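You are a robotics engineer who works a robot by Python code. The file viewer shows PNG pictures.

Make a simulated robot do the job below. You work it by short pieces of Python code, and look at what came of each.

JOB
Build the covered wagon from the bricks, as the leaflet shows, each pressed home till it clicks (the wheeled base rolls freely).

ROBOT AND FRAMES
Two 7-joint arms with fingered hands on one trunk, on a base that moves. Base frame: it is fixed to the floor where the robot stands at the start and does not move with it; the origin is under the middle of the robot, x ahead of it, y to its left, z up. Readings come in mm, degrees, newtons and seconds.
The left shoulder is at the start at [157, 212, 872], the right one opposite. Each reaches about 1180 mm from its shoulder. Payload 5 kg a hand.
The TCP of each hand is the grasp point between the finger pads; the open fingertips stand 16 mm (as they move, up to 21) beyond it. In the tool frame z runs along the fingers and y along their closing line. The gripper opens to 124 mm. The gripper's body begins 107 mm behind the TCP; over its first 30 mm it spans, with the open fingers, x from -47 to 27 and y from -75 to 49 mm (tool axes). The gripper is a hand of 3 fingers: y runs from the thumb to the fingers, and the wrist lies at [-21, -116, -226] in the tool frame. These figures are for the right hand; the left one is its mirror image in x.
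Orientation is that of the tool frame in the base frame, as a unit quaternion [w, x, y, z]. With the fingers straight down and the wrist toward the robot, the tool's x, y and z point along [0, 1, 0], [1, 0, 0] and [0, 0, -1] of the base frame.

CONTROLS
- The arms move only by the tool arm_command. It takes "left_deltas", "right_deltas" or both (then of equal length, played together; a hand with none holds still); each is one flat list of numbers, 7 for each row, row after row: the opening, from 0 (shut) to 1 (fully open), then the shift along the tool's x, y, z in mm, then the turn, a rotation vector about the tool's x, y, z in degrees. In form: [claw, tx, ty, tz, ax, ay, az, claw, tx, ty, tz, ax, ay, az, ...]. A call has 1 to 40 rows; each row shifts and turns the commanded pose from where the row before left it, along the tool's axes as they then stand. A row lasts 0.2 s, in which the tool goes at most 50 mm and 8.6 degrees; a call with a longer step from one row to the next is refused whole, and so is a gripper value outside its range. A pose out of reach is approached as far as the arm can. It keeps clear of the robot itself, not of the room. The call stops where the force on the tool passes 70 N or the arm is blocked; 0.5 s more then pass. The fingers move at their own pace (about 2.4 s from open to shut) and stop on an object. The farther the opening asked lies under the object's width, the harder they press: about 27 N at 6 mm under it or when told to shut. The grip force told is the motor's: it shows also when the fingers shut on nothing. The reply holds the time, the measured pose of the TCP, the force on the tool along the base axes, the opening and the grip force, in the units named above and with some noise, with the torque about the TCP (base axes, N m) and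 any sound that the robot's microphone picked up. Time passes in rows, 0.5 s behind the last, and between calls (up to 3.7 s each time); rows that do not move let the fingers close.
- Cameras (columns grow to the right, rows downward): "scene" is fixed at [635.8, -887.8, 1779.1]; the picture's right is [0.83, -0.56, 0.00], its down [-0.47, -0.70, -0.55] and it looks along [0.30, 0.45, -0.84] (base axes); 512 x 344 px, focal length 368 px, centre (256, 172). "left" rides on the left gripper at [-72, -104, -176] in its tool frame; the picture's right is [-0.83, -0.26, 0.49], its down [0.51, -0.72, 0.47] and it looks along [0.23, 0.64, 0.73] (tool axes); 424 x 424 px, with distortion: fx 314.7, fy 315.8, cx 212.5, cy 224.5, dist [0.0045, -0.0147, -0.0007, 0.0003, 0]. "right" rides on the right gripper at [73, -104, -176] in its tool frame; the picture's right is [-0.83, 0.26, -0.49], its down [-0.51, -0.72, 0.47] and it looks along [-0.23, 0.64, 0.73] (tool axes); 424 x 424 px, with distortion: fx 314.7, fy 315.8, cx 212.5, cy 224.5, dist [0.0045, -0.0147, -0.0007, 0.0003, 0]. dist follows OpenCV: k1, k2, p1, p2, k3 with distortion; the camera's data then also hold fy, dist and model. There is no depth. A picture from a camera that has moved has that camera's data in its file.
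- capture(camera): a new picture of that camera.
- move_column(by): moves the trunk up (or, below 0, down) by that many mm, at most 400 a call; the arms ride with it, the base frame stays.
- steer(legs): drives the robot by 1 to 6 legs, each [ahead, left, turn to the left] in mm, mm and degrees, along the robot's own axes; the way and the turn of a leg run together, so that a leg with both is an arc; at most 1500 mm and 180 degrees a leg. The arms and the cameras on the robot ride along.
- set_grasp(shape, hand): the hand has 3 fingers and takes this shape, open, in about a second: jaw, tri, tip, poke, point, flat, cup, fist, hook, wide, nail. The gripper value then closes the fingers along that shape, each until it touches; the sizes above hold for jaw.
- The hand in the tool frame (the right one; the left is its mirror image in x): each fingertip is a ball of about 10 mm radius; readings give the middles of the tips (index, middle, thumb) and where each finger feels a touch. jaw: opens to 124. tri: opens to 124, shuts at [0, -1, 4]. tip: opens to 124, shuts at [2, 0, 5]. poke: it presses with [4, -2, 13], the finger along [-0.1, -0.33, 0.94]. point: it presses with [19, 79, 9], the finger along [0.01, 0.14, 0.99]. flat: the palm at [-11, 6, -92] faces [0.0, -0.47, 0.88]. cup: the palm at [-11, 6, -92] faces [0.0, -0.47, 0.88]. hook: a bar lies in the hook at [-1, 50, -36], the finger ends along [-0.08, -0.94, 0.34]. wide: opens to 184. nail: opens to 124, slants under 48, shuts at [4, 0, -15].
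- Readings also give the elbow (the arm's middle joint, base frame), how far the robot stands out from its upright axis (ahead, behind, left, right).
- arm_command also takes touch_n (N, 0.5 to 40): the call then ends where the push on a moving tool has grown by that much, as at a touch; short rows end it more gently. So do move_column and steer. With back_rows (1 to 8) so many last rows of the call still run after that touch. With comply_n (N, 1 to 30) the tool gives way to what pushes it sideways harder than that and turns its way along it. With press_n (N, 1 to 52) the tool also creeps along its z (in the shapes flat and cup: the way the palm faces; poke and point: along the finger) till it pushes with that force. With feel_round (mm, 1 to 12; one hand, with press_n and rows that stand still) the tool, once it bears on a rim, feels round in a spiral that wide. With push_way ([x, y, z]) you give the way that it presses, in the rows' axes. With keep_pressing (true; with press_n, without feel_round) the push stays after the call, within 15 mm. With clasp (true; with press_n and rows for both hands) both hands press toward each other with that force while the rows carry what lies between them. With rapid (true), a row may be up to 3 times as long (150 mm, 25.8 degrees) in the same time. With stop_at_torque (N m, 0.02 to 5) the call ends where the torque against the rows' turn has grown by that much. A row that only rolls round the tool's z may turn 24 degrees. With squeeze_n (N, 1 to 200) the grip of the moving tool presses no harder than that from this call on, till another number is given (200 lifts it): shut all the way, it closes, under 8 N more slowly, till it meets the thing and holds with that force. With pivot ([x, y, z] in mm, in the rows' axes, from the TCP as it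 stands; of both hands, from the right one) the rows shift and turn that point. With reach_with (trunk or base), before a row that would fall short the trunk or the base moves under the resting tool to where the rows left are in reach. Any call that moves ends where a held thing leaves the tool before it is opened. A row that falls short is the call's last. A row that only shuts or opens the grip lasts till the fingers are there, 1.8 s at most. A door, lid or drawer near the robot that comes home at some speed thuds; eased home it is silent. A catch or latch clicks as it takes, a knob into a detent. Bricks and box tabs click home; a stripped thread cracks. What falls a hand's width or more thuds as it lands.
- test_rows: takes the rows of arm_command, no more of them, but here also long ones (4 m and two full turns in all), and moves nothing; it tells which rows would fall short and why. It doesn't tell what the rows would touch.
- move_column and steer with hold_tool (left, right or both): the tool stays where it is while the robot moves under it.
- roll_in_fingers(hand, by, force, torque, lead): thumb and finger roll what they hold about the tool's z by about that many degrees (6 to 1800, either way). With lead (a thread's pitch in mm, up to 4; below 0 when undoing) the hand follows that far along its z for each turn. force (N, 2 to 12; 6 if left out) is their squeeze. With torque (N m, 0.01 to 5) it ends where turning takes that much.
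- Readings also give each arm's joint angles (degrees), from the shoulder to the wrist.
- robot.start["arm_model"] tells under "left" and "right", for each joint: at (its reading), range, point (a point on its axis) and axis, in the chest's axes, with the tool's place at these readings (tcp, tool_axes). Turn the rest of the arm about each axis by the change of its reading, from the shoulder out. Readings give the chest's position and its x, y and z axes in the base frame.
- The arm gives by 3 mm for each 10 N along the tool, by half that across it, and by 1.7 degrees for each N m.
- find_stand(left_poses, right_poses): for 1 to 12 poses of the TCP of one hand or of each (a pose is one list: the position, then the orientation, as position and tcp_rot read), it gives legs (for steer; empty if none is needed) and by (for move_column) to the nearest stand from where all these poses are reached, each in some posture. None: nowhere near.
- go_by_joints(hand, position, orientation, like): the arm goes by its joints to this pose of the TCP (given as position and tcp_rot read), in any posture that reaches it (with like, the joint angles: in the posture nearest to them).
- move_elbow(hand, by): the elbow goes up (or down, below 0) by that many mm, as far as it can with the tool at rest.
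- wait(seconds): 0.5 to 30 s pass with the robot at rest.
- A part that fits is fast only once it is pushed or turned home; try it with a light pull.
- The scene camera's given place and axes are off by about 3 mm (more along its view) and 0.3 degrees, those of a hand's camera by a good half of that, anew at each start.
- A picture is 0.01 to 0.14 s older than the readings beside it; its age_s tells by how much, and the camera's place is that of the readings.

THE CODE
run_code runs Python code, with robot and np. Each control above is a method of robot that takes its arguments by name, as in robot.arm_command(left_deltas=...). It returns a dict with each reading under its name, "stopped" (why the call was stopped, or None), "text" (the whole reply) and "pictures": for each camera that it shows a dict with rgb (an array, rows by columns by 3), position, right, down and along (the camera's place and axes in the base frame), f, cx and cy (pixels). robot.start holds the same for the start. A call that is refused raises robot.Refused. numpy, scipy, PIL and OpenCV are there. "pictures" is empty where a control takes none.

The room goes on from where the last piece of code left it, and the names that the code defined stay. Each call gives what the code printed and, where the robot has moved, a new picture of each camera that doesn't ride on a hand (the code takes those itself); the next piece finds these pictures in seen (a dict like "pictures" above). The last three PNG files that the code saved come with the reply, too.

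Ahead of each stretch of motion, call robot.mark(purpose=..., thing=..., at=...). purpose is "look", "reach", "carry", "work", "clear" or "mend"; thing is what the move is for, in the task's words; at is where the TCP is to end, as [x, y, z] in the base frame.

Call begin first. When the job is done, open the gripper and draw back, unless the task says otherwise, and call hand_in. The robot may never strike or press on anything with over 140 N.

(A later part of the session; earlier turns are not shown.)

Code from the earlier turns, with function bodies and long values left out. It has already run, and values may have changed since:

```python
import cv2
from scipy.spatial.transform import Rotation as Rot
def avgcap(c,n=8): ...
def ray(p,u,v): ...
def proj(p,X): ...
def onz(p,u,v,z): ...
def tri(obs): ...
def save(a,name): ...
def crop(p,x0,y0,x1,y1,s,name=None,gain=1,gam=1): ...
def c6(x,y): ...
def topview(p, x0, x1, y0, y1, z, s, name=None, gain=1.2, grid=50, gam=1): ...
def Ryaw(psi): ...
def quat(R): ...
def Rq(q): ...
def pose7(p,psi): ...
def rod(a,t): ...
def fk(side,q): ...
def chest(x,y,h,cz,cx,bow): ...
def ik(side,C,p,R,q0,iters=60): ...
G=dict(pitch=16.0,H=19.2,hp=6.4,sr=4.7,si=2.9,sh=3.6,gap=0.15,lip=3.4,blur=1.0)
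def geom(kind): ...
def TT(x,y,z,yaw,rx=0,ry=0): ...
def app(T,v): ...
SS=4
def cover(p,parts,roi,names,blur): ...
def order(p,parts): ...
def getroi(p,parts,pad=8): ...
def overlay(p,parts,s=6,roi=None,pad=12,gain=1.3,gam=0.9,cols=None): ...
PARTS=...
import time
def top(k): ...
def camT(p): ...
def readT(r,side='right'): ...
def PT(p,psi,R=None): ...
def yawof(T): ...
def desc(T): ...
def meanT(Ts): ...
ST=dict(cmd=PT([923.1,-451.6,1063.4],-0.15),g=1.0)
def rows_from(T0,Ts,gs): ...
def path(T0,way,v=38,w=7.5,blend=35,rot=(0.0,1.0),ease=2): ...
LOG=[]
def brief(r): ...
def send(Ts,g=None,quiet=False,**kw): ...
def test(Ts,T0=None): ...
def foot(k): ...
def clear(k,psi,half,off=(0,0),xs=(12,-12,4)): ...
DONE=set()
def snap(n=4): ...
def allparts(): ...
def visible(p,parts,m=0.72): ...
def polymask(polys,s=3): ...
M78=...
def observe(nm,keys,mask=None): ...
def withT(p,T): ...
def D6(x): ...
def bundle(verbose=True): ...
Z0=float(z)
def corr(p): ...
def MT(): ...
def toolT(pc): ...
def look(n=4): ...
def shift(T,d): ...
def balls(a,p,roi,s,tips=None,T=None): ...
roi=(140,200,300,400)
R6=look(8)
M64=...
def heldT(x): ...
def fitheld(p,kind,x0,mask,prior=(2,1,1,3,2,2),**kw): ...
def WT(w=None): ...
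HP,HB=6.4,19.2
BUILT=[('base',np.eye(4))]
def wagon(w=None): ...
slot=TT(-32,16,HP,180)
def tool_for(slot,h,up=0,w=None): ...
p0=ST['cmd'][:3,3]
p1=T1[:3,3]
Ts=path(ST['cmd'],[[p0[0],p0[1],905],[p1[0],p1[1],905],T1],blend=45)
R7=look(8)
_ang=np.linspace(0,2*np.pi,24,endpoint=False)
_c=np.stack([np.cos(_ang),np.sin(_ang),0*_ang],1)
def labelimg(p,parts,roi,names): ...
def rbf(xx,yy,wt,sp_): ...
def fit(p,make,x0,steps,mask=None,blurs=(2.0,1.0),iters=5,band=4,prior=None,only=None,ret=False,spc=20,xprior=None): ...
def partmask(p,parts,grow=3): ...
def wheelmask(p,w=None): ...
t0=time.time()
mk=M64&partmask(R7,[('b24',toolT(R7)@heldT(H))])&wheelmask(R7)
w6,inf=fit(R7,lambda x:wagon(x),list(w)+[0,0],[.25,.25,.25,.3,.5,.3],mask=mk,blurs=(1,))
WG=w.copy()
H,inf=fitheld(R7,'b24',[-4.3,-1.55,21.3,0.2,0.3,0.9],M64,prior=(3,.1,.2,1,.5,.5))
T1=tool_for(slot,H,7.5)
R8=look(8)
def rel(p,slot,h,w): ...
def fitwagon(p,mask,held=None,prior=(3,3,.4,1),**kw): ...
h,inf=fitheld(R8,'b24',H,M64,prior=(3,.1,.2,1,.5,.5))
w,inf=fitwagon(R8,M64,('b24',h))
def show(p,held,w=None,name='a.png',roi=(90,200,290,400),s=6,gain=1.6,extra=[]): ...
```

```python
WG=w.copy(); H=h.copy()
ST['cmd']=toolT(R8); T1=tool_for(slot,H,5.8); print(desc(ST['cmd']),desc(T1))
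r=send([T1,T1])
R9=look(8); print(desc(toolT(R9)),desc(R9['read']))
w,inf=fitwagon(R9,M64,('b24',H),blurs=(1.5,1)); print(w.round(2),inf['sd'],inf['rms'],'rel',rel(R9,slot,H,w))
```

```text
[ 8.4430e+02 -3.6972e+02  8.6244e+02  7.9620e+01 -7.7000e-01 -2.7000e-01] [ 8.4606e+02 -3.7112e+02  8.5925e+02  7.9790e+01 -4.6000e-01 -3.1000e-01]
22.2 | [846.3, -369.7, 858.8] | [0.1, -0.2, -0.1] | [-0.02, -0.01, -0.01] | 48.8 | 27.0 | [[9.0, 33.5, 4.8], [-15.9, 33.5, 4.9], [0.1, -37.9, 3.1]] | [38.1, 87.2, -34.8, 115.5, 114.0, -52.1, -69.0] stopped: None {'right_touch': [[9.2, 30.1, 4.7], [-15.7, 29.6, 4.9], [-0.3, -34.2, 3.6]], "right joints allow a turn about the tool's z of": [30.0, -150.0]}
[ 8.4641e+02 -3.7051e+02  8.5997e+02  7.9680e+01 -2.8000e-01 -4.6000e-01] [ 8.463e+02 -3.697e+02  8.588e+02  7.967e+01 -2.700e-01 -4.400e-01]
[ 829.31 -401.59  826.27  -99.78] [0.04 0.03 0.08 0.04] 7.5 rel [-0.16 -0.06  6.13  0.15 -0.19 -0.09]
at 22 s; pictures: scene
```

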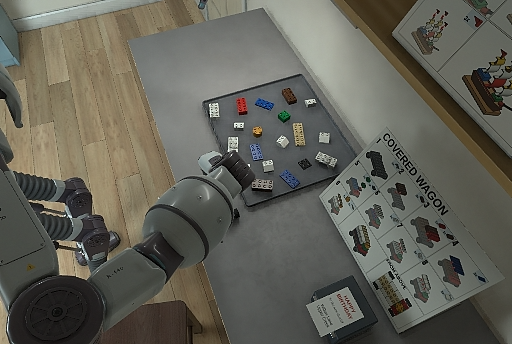

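```python
WG=w.copy(); ST['cmd']=toolT(R9)
robot.mark(purpose="work",thing="first brown 2x4 brick",at=tool_for(slot,H)[:3,3].round().tolist())
r=send([shift(ST['cmd'],[0,0,-1.5*i]) for i in range(1,7)],touch_n=6); print([l for l in r['text'].split('\n') if 'left' not in l][:3])
R10=look(8); print(desc(toolT(R10)),desc(R10['read']))
h,inf=fitheld(R10,'b24',H,M64,prior=(3,.1,1,1,1,1)); print(h.round(2))
w,inf=fitwagon(R10,M64,('b24',h),blurs=(1.5,1)); print(w.round(2),inf['sd'],inf['rms'],'rel',rel(R10,slot,h,w))
```

```text
23.7 | [847.7, -369.4, 856.2] | [-0.6, 0.3, 0.1] | [0.05, -0.06, 0.02] | 48.8 | 26.9 | [[9.0, 33.5, 4.8], [-15.9, 33.5, 4.9], [0.1, -37.9, 3.1]] | [37.9, 86.9, -34.9, 115.3, 113.7, -52.0, -69.0] stopped: stopped in row 5 (right hand): the force on the tool changed by as much as was asked; the commanded pose now lies on the row's line, as far along as the tool got {'right_touch': [[8.7, 30.6, 4.9], [-15.2, 30.1, 5.1], [0.0, -34.6, 2.8]], "right joints allow a turn about the tool's z of": [30.0, -150.0], 'stopped in row 5 (right hand)': "the force on the tool changed by as much as was asked; the commanded pose now lies on the row's line, as far along as the tool got"}
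['clock: 23.7', 'right_position: [847.7, -369.4, 856.2]', 'right_tcp_rot: [0.004, 0.09, 0.996, 0.002]']
[ 8.4547e+02 -3.7049e+02  8.5792e+02  7.9600e+01 -2.9000e-01 -4.6000e-01] [ 8.477e+02 -3.694e+02  8.562e+02  7.967e+01 -2.700e-01 -4.400e-01]
[-4.14 -1.46 21.21  0.68  0.11  0.19]
[ 827.8  -401.47  827.25  -99.97] [0.04 0.03 0.09 0.04] 7.3 rel [-0.19  0.33  3.09  0.35  0.1   0.24]
at 24 s; pictures: scene
```

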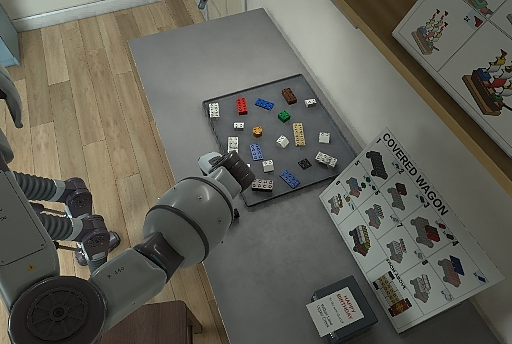

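```python
def press(n,rows=5,**kw):
    r=robot.arm_command(right_deltas=[ST['g'],0,0,0,0,0,0]*rows,press_n=n,**kw); ST['r']=r; LOG.append(r); brief(r); return r
r=press(28)
R11=look(8); print(desc(toolT(R11)),desc(R11['read']))
h,inf=fitheld(R11,'b24',H,M64,prior=(3,.1,1,1,1,1)); print(h.round(2))
w,inf=fitwagon(R11,M64,('b24',h),blurs=(1.5,1),prior=(3,3,2,1)); print(w.round(2),inf['sd'],inf['rms'],'rel',rel(R11,slot,h,w))
show(R11,('b24',h),w)
```

```text
25.1 | [847.0, -368.7, 852.1] | [-3.3, 0.8, 25.4] | [-0.03, 0.04, 0.04] | 49.3 | 27.1 | [[9.3, 32.8, 3.8], [-16.0, 34.0, 3.5], [0.1, -37.9, 3.1]] | [37.6, 86.4, -34.9, 115.0, 113.2, -51.7, -69.2] stopped: None {'left_mean force': [-0.2, -0.06, 0.35], 'right_mean force': [-2.09, 0.18, 17.82], 'right_touch': [[9.4, 29.0, 4.0], [-15.3, 29.8, 4.4], [0.8, -33.9, 4.1]], "right joints allow a turn about the tool's z of": [30.0, -150.0], 'heard': 'click'}
[ 8.4570e+02 -3.6807e+02  8.5113e+02  7.9600e+01 -2.4000e-01 -7.7000e-01] [ 8.470e+02 -3.687e+02  8.521e+02  7.956e+01 -1.900e-01 -7.900e-01]
[-4.37 -1.47 20.26  0.78 -0.14 -0.12]
[ 827.99 -399.38  825.18  -99.9 ] [0.04 0.03 0.09 0.03] 7.4 rel [-0.47  0.69 -0.66  0.91  0.35  0.28]
at 25 s; pictures: scene, a.png
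```

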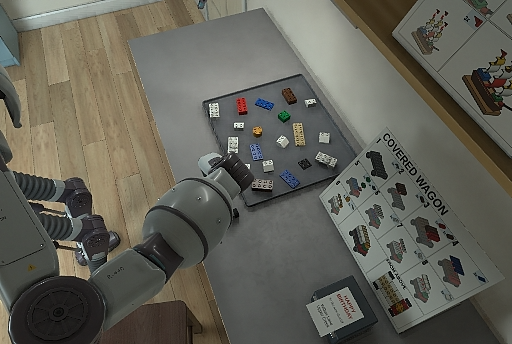

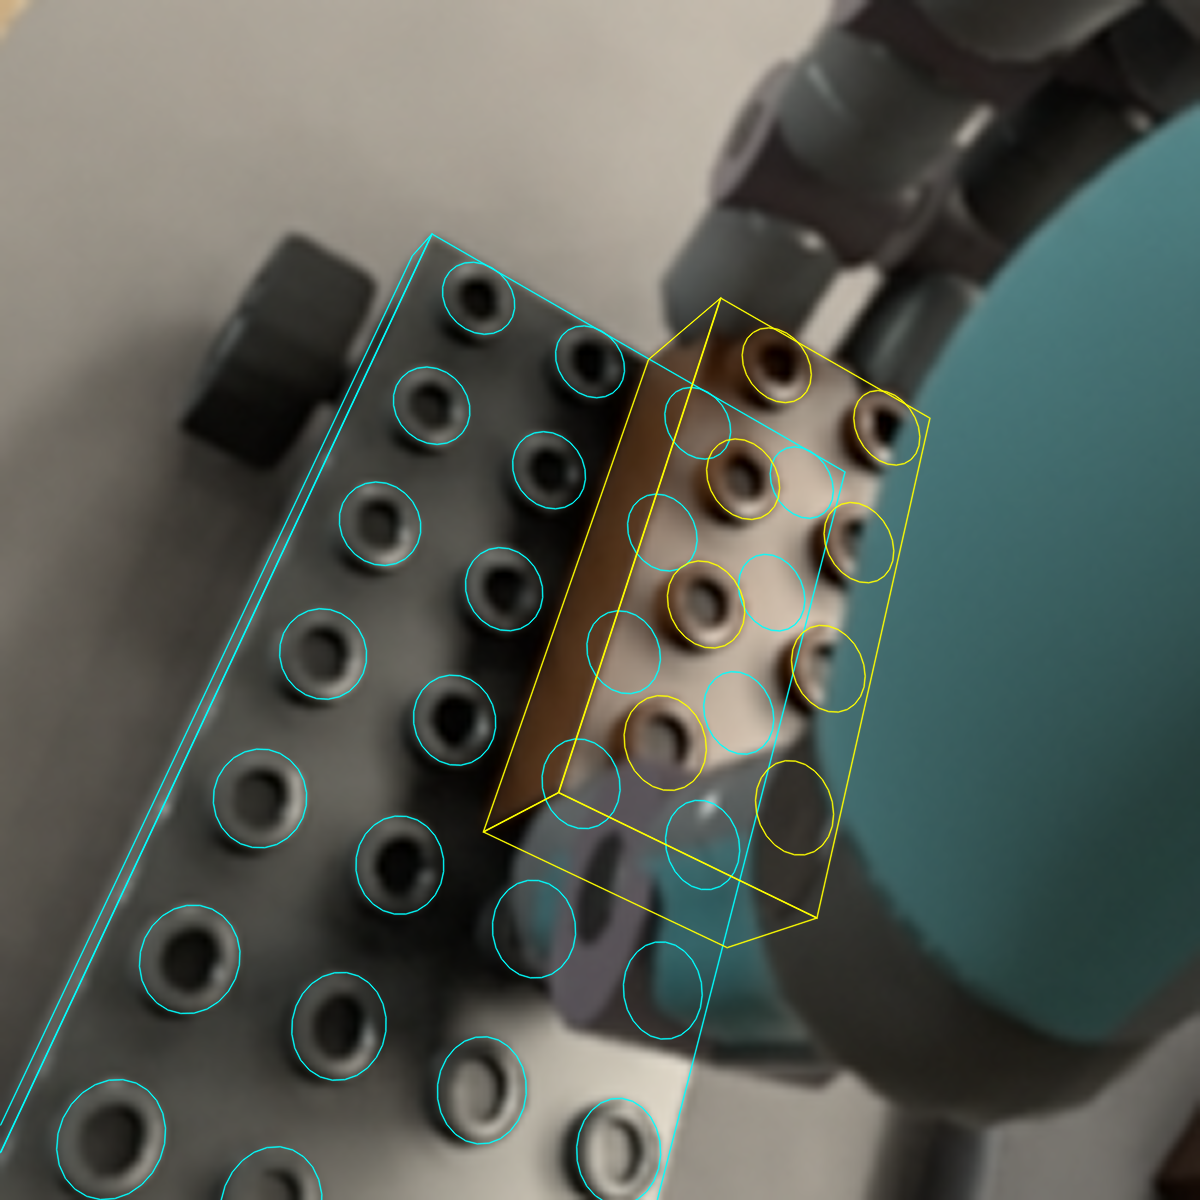

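```python
print(r['text'][-600:])
r=robot.wait(seconds=0.5); ST['r']=r; brief(r)
```

```text
ght_shape: jaw
right_fingertips: [[9.3, 32.8, 3.8], [-16.0, 34.0, 3.5], [0.1, -37.9, 3.1]]
right_touch: [[9.4, 29.0, 4.0], [-15.3, 29.8, 4.4], [0.8, -33.9, 4.1]]
right_joint angles: [37.6, 86.4, -34.9, 115.0, 113.2, -51.7, -69.2]
right_elbow: [465.1, -657.3, 1222.1]
right joints allow a turn about the tool's z of: [30.0, -150.0]
trunk travel left (down, up): [-458.0, 105.0]
robot x, y, heading: [354.3, 29.0, -0.2]
stands out: [922.0, 260.0, 563.0, 766.0]
chest position: [402.9, 34.3, 1274.5]
chest axes: [[0.9081, -0.0017, -0.4187], [0.0013, 1.0, -0.0012], [0.4187, 0.0006, 0.9081]]
heard: click
25.6 | [847.0, -368.7, 852.1] | [-2.9, 0.4, 25.4] | [-0.01, 0.0, 0.01] | 49.3 | 27.0 | [[9.3, 32.8, 3.8], [-16.0, 34.0, 3.5], [0.1, -37.9, 3.1]] | [37.6, 86.4, -34.9, 115.0, 113.2, -51.7, -69.2] stopped: None {'left_mean force': [-0.1, 0.18, -0.21], 'right_mean force': [-2.21, 0.72, 24.95], 'right_touch': [[8.8, 28.6, 3.7], [-15.8, 29.2, 3.6], [0.8, -34.2, 4.0]]}
at 26 s; pictures: scene
```

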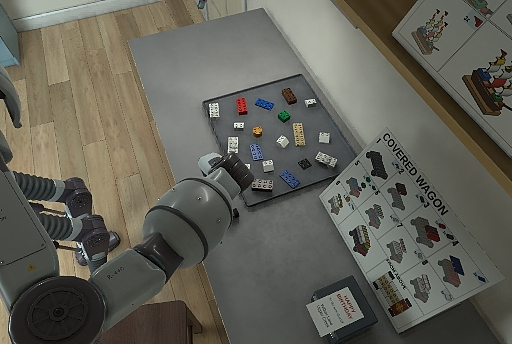

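```python
robot.mark(purpose="clear",thing="first brown 2x4 brick",at=[847,-369,900])
r=robot.arm_command(right_deltas=[0,0,0,-3,0,0,0]*2); ST['r']=r; brief(r)
```

```text
26.3 | [846.2, -369.1, 852.7] | [-2.8, 0.7, 13.5] | [0.06, -0.01, 0.02] | 48.8 | 27.2 | [[9.3, 32.8, 3.8], [-16.0, 34.0, 3.5], [0.1, -37.9, 3.1]] | [37.5, 86.6, -34.9, 115.0, 113.5, -51.7, -69.3] stopped: None {'right_touch': [[8.9, 29.0, 4.3], [-15.6, 30.3, 4.1], [-0.3, -34.1, 3.5]], "right joints allow a turn about the tool's z of": [30.0, -150.0]}
at 26 s; pictures: scene
```

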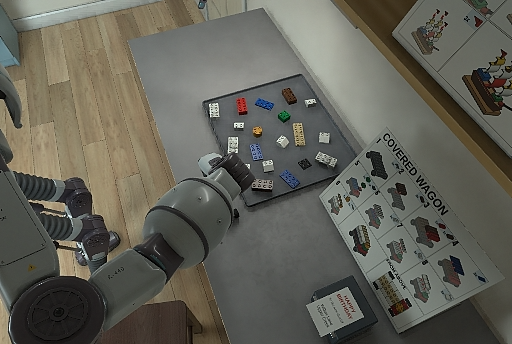

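```python
BUILT.append(('b24',slot.copy())); DONE.add('brown2'); WG=np.array([828.6,-399.8,826.0,-99.9])
def pregrasp(k,psi,dx=4,up=45,zt=None):
    v=PARTS[k]; return PT(np.array([v[1],v[2],Z0+top(v[0])+up])+Ryaw(psi)@[dx,0,0],psi)
def release_to(T1,gopen,gnext,zc=900,F=None,grel=None,rise=None):
    F=ST['r']['right_contact_force'][2] if F is None else F
    cur=readT(ST['r']); d=max(F,0)/2.0; n=2 if d>3 else 1
    ST['cmd']=shift(cur,[0,0,-d]); pre=[shift(cur,[0,0,-d+d*(i+1)/n]) for i in range(n)]
    p0=cur[:3,3]; p1=T1[:3,3]; zc=max(zc,p0[2]+40)
    Ts=path(cur,[[p0[0],p0[1],zc],[p1[0],p1[1],max(zc if rise is None else rise,p1[2]+10)],T1],blend=25,rot=(0.1,0.92))
    t=test([cur]+Ts,cur)
    if not t.startswith('every row'): print(t); raise RuntimeError('reach')
    r=send(pre+[cur],g=[ST['g']]*n+[gopen]); return Ts
def goto(Ts,g,gfrom=None,hold=1,**kw):
    gs=[ST['g'] if gfrom is None else gfrom]*min(2,len(Ts))+[g]*(len(Ts)-2+hold)
    return send(Ts+[Ts[-1]]*hold,g=gs[:len(Ts)+hold],**kw)
print(clear('brown1',77.4,39))
T1=pregrasp('brown1',77.4)
Ts=release_to(T1,0.57,0.62)
robot.mark(purpose="reach",thing="second brown 2x4 brick",at=pregrasp('brown1',77.4,up=2)[:3,3].round().tolist())
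r=goto(Ts,0.62)
P=look(6); print(desc(T1),desc(toolT(P)),desc(P['read']))
def fitpart(P,k,mask,name='a.png'):
    v=PARTS[k]; x,inf=fit(P,lambda x:[(v[0],TT(x[0],x[1],Z0,x[2]))],v[1:],[.3,.3,.7],mask=mask,blurs=(3,1.7,1))
    print(k,np.round(v[1:],1),'->',x.round(2),inf['sd'],inf['rms'])
    if name: save(overlay(P,[(v[0],TT(x[0],x[1],Z0,x[2]))],5,pad=55,gain=1.7),name)
    return x
x=fitpart(P,'brown1',M78)
```

```text
[('i', np.float64(67.9), 'blue1'), ('m', np.float64(81.2), 's1'), ('t', np.float64(35.5), 'green')]
28.1 | [847.1, -369.6, 854.7] | [-0.7, -0.1, 0.2] | [-0.03, -0.04, 0.0] | 69.6 | 0.1 | [[9.5, 44.7, 5.5], [-16.2, 44.6, 5.1], [0.8, -47.4, 2.6]] | [37.7, 86.7, -34.7, 115.2, 113.5, -52.1, -69.0] stopped: None {"right joints allow a turn about the tool's z of": [30.0, -150.0]}
32.1 | [1268.7, -163.9, 866.9] | [-0.2, -0.4, 0.0] | [-0.03, 0.0, 0.02] | 74.9 | 0.0 | [[9.0, 48.4, 4.9], [-15.8, 47.4, 4.8], [0.3, -48.5, 2.6]] | [86.7, 24.4, -45.2, 49.5, 83.9, -79.2, -66.5] stopped: None {"right joints allow a turn about the tool's z of": [200.0, -30.0]}
[1269.99 -162.83  868.45   77.4     0.      0.  ] [ 1.26816e+03 -1.64330e+02  8.68550e+02  7.77100e+01 -1.80000e-01
  2.00000e-02] [ 1.2687e+03 -1.6390e+02  8.6690e+02  7.7710e+01 -2.3000e-01  2.0000e-02]
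brown1 [1273.9 -163.7   77.4] -> [1273.43 -162.98   78.18] [0.04 0.04 0.11] 4.4
at 32 s; pictures: scene, a.png
```

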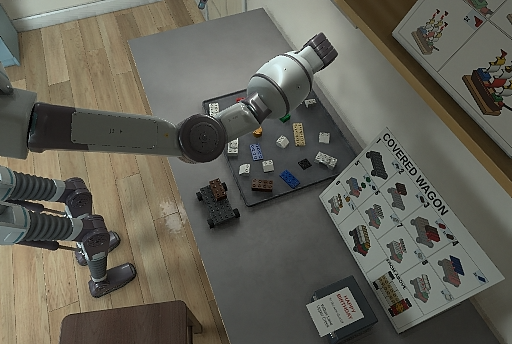

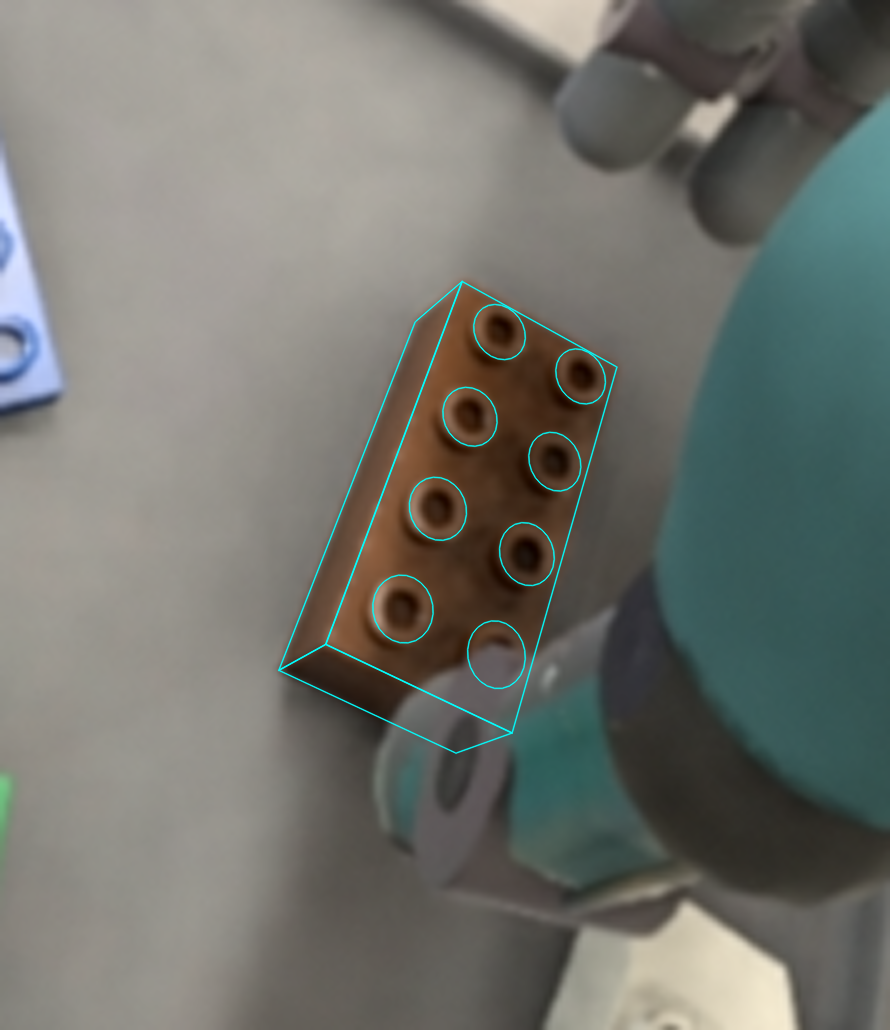

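```python
PARTS['brown1'][1:]=list(x)
r=robot.set_grasp(shape='tip',hand='right'); ST['r']=r; ST['g']=1.0; brief(r)
P=look(4); crop(P,100,130,424,424,4,'a.png',1.6)
```

```text
33.0 | [1269.0, -164.7, 866.3] | [0.5, 0.2, -0.8] | [0.01, 0.03, 0.01] | 119.1 | 0.2 | [[1.0, 69.7, 3.0], [-13.4, -3.1, -51.3], [-0.1, -72.1, 1.6]] | [86.7, 24.4, -45.2, 49.6, 83.9, -79.2, -66.5] stopped: None {}
at 33 s; pictures: scene, a.png
```

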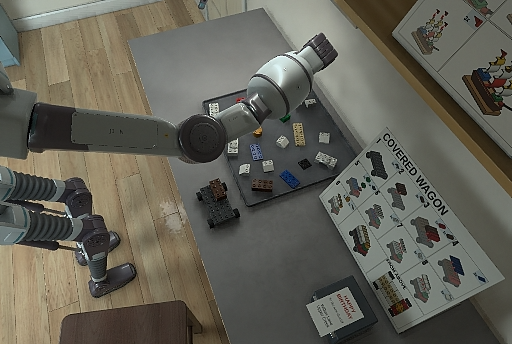

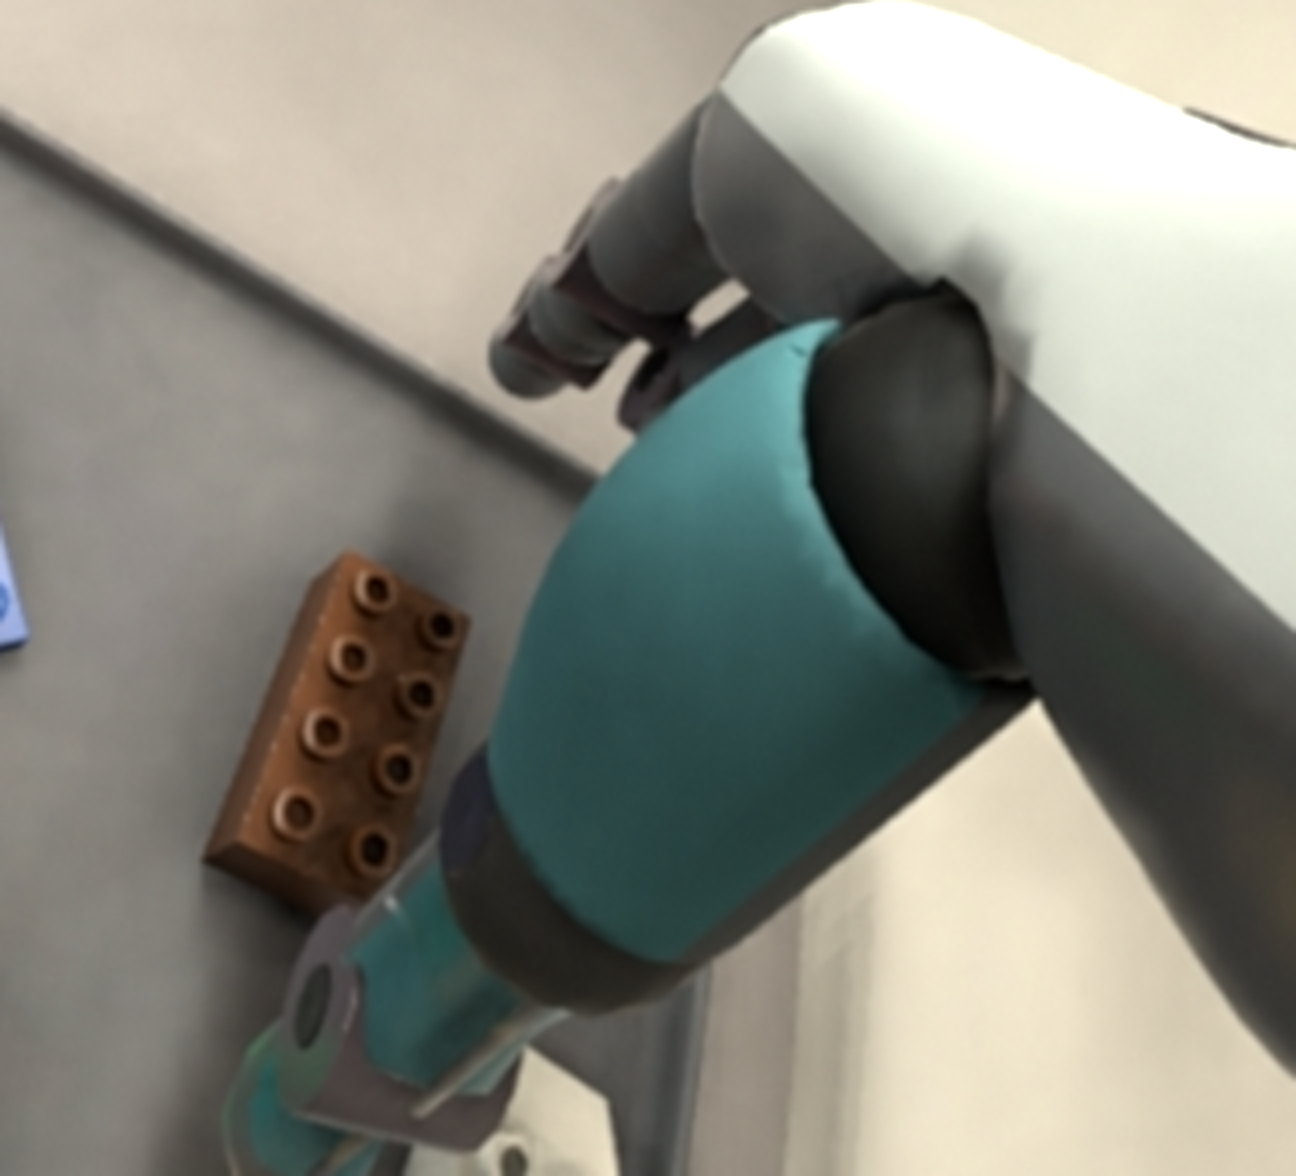

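```python
x=fitpart(P,'brown1',M78,None)
ST['cmd']=toolT(P)
Tg=PT(np.array([x[0],x[1],Z0+19.7])+Ryaw(x[2])@[-0.7,0,0],x[2]); print(desc(Tg))
r=send(path(ST['cmd'],[Tg],v=14,ease=1),g=0.6)
Pg=look(4); xg=fitpart(Pg,'brown1',M64,None); print(desc(toolT(Pg)),desc(Pg['read']))
print('in tool',app(np.linalg.inv(toolT(Pg)),[xg[0],xg[1],Z0]).round(2))
r=send([ST['cmd']],g=0.0,squeeze_n=2)
Pl=look(6)
save(np.hstack([balls(overlay(p,[],5,roi=roi,gain=2),p,roi,5) for p in(Pg,Pl)]),'a.png')
```

```text
brown1 [1273.4 -163.    78.2] -> [1274.25 -162.76   78.17] [0.04 0.04 0.11] 5.0
[1274.93 -162.91  823.95   78.17    0.      0.  ]
34.5 | [1275.1, -163.1, 825.8] | [0.7, 0.4, -0.3] | [-0.03, 0.01, -0.02] | 74.1 | 0.0 | [[-0.4, 45.9, 4.3], [-13.3, -3.4, -55.7], [0.4, -46.7, 3.7]] | [86.8, 22.0, -47.2, 43.1, 84.6, -76.7, -70.8] stopped: None {"right joints allow a turn about the tool's z of": [190.0, -20.0]}
brown1 [1273.4 -163.    78.2] -> [1275.5  -162.65   78.13] [0.04 0.05 0.12] 5.4
[ 1.27693e+03 -1.62040e+02  8.25560e+02  7.76900e+01  2.40000e-01
  1.90000e-01] [ 1.2751e+03 -1.6310e+02  8.2580e+02  7.7600e+01  1.4000e-01  2.2000e-01]
in tool [ 1.2  -0.82 21.32]
35.8 | [1277.0, -160.3, 833.0] | [1.5, 0.9, 6.5] | [-0.06, 0.01, -0.02] | 51.6 | 0.0 | [[1.3, 34.1, 6.5], [-13.3, -3.4, -55.7], [0.2, -38.9, 4.1]] | [87.1, 22.0, -47.1, 43.1, 84.7, -76.9, -71.1] stopped: None {'left_mean force': [-0.03, -0.24, 0.25], 'right_mean force': [0.54, 0.18, 2.67], 'right_touch': [[0.7, 30.2, 9.5], None, None], "right joints allow a turn about the tool's z of": [190.0, -20.0]}
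at 36 s; pictures: scene, a.png
```

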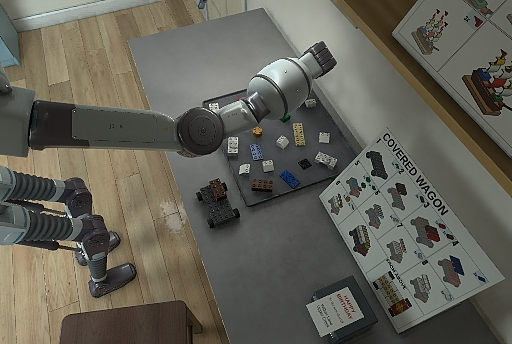

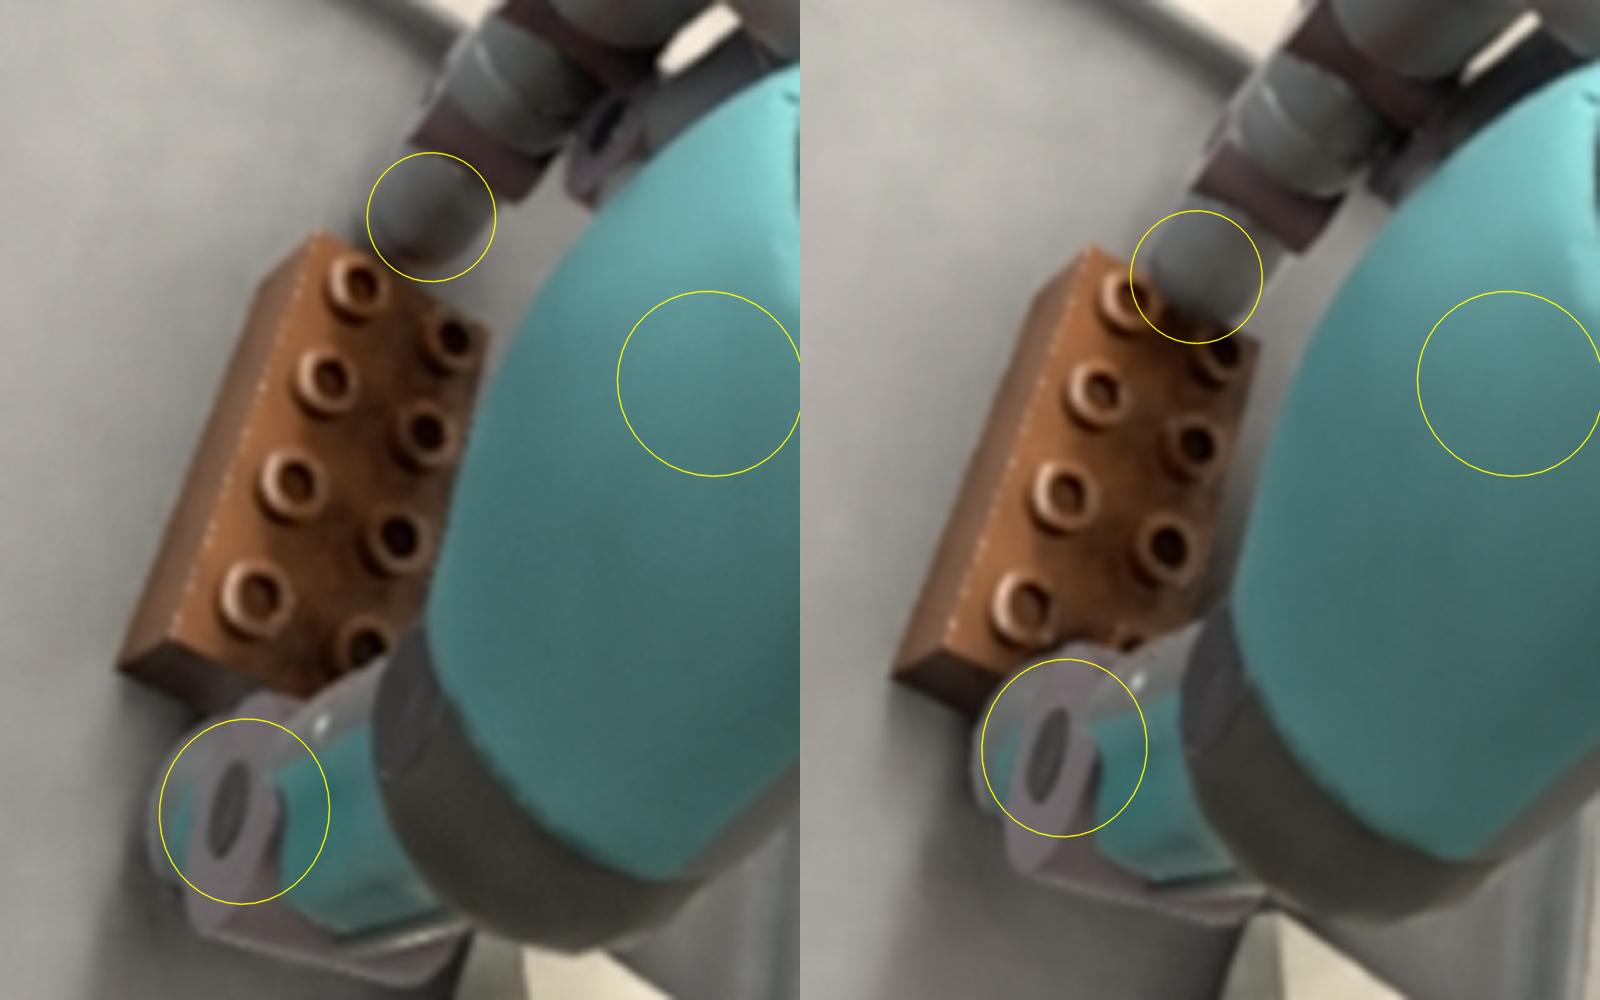

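```python
print(r['text'][r['text'].find('right_position'):])
r=robot.wait(seconds=0.7); ST['r']=r; brief(r); print(r['chest position'],r['chest axes'],r['right_tcp_rot'])
Pm=look(6); print(desc(toolT(Pl)),desc(toolT(Pm)))
for p in(Pl,Pm):
    xx,inf=fit(p,lambda x:[('b24',TT(*x))],[xg[0],xg[1],Z0,xg[2],0,0],[.3,.3,.3,.7,1,.6],mask=M64,blurs=(3,1.7,1),prior=(5,5,3,5,3,3)); print(xx.round(2),app(np.linalg.inv(toolT(p)),xx[:3]).round(2))
save(np.hstack([balls(overlay(p,[],5,roi=roi,gain=2),p,roi,5) for p in(Pl,Pm)]),'a.png')
```

```text
right_position: [1277.0, -160.3, 833.0]
right_tcp_rot: [0.001, 0.103, 0.995, -0.001]
right_contact_force: [1.5, 0.9, 6.5]
right_mean force: [0.54, 0.18, 2.67]
right_ft_torque: [-0.06, 0.01, -0.02]
right_grip_width: 51.6
right_finger_force: 0.0
right_shape: tip
right_fingertips: [[1.3, 34.1, 6.5], [-13.3, -3.4, -55.7], [0.2, -38.9, 4.1]]
right_touch: [[0.7, 30.2, 9.5], -, -]
right_joint angles: [87.1, 22.0, -47.1, 43.1, 84.7, -76.9, -71.1]
right_elbow: [836.3, -336.5, 1077.0]
right joints allow a turn about the tool's z of: [190.0, -20.0]
trunk travel left (down, up): [-458.0, 105.0]
robot x, y, heading: [354.3, 29.0, -0.2]
stands out: [969.0, 260.0, 562.0, 458.0]
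chest position: [403.9, 32.3, 1274.5]
chest axes: [[0.9079, -0.0013, -0.4192], [0.0012, 1.0, -0.0004], [0.4192, -0.0002, 0.9079]]
36.5 | [1276.6, -161.7, 835.0] | [0.7, -0.1, 9.5] | [-0.04, 0.09, -0.03] | 45.6 | 2.0 | [[1.8, 29.4, 4.9], [-11.7, -4.2, -61.5], [-0.6, -37.7, 4.9]] | [87.2, 22.1, -47.1, 43.3, 84.6, -77.0, -70.9] stopped: None {'left_mean force': [-0.42, 0.07, 0.08], 'right_mean force': [1.32, -0.12, 12.43], 'right_touch': [[0.7, 28.8, 9.9], None, [-0.4, -34.4, 9.5]]}
[403.7, 31.1, 1274.6] [[0.908, -0.0014, -0.4191], [0.0014, 1.0, -0.0002], [0.4191, -0.0004, 0.908]] [0.002, 0.104, 0.995, -0.002]
[ 1.27788e+03 -1.61310e+02  8.33330e+02  7.80800e+01  1.50000e-01
 -9.00000e-02] [ 1.27635e+03 -1.62000e+02  8.33830e+02  7.80800e+01  1.60000e-01
 -1.80000e-01]
[ 1.27541e+03 -1.61960e+02  8.05840e+02  7.86900e+01 -5.10000e-01
  2.00000e-02] [ 2.32 -1.08 27.49]
[ 1.27492e+03 -1.63150e+02  8.03190e+02  7.89100e+01 -6.80000e-01
 -2.60000e-01] [ 1.26 -1.34 30.64]
at 37 s; pictures: scene, a.png
```

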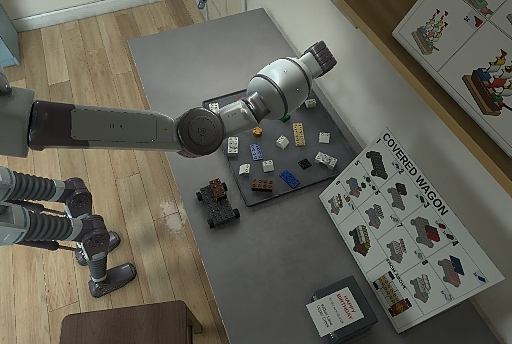

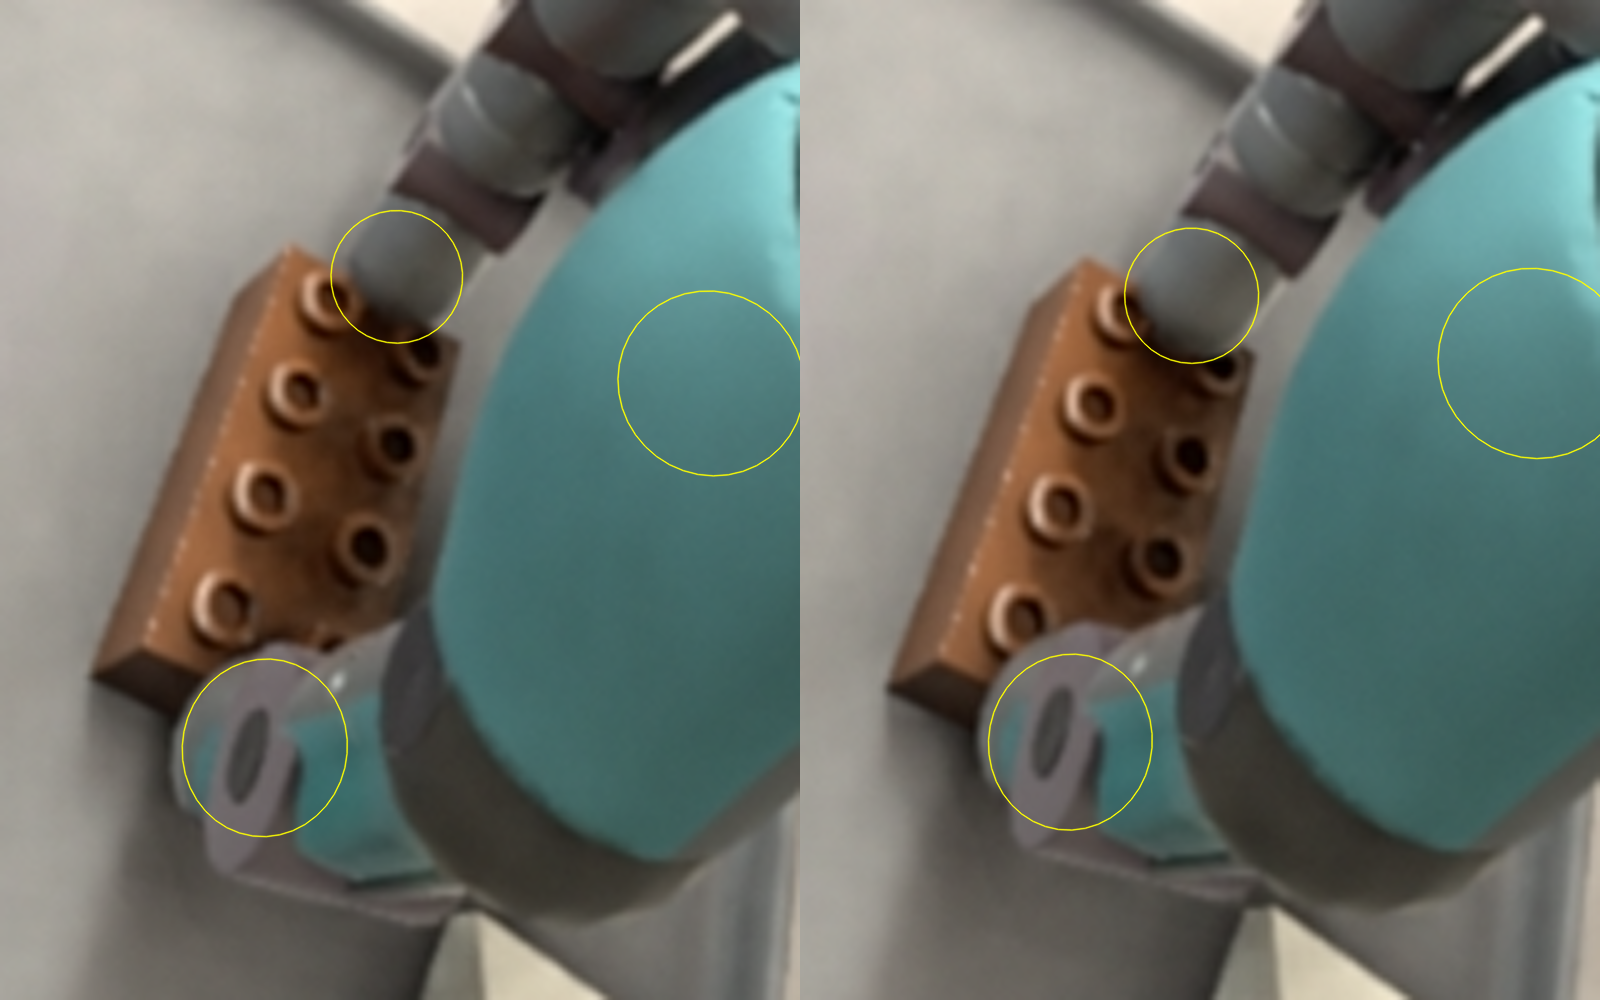

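```python
robot.mark(purpose="mend",thing="second brown 2x4 brick",at=[1275,-163,822])
Tn=shift(ST['cmd'],[0,0,-3.8])
r=send([ST['cmd'],Tn,Tn],g=0.58,squeeze_n=200)
Pg=look(4); xg=fitpart(Pg,'brown1',M64,None); print(desc(toolT(Pg)),desc(Pg['read']))
print('in tool',app(np.linalg.inv(toolT(Pg)),[xg[0],xg[1],Z0]).round(2))
save(balls(overlay(Pg,[('b24',TT(xg[0],xg[1],Z0,xg[2]))],6,roi=roi,gain=2),Pg,roi,6),'a.png')
```

```text
40.3 | [1274.9, -161.3, 823.6] | [-0.2, -0.9, 0.2] | [0.02, 0.01, -0.03] | 70.2 | 0.0 | [[0.3, 44.9, 4.8], [-13.9, -3.5, -56.6], [0.1, -47.2, 4.1]] | [86.5, 21.8, -46.5, 42.7, 84.4, -76.7, -71.6] stopped: None {"right joints allow a turn about the tool's z of": [190.0, -20.0]}
brown1 [1273.4 -163.    78.2] -> [1270.62 -157.33   81.66] [0.15 0.17 0.39] 9.8
[ 1.2756e+03 -1.6196e+02  8.2194e+02  7.8000e+01 -1.3000e-01  2.2000e-01] [ 1.2749e+03 -1.6130e+02  8.2360e+02  7.8070e+01 -1.0000e-01  1.3000e-01]
in tool [ 5.77  3.46 17.72]
at 40 s; pictures: scene, a.png
```

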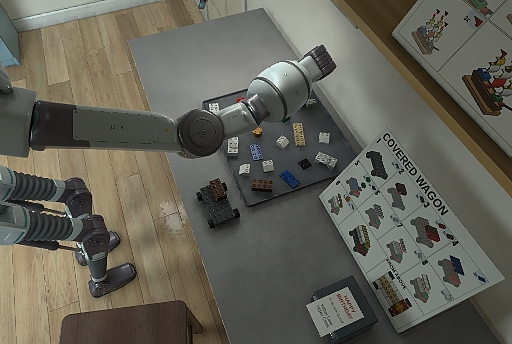

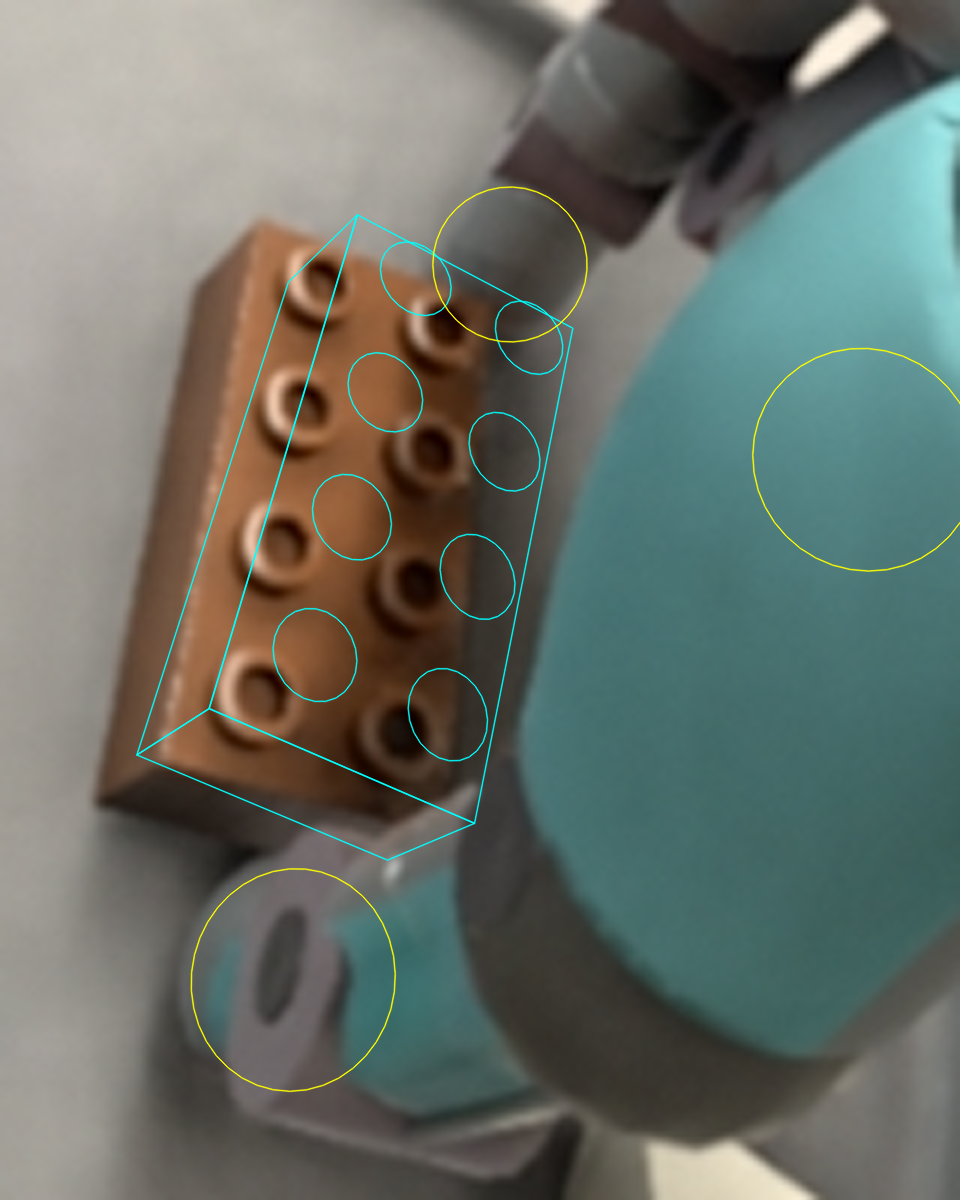

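```python
def studinit(p,uvs,loc,z):
    X=np.array([onz(p,u,v,z)[:2] for u,v in uvs]); L=np.array(loc,float); a,b=X-X.mean(0),L-L.mean(0)
    t=np.arctan2((b[:,0]*a[:,1]-b[:,1]*a[:,0]).sum(),(a*b).sum()); R=np.array([[np.cos(t),-np.sin(t)],[np.sin(t),np.cos(t)]]); c=X.mean(0)-R@L.mean(0)
    return [c[0],c[1],np.degrees(t)]
uv=[(140+u/6,200+v/6) for u,v in [(320,283),(260,695),(430,455),(405,735)]]
PARTS['brown1'][1:]=studinit(Pg,uv,[(24,8),(-24,8),(8,-8),(-24,-8)],Z0+23.7)
xg=fitpart(Pg,'brown1',M78&M64,'a.png')
print('in tool',app(np.linalg.inv(toolT(Pg)),[xg[0],xg[1],Z0]).round(2))
S=avgcap('scene',4); crop(S,190,60,360,235,6,'b.png',1.3)
```

```text
brown1 [1262.5 -161.9   89.7] -> [1262.51 -161.21   89.13] [0.03 0.04 0.09] 5.6
in tool [12.9  -2.03 17.73]
at 40 s; pictures: a.png, b.png
```

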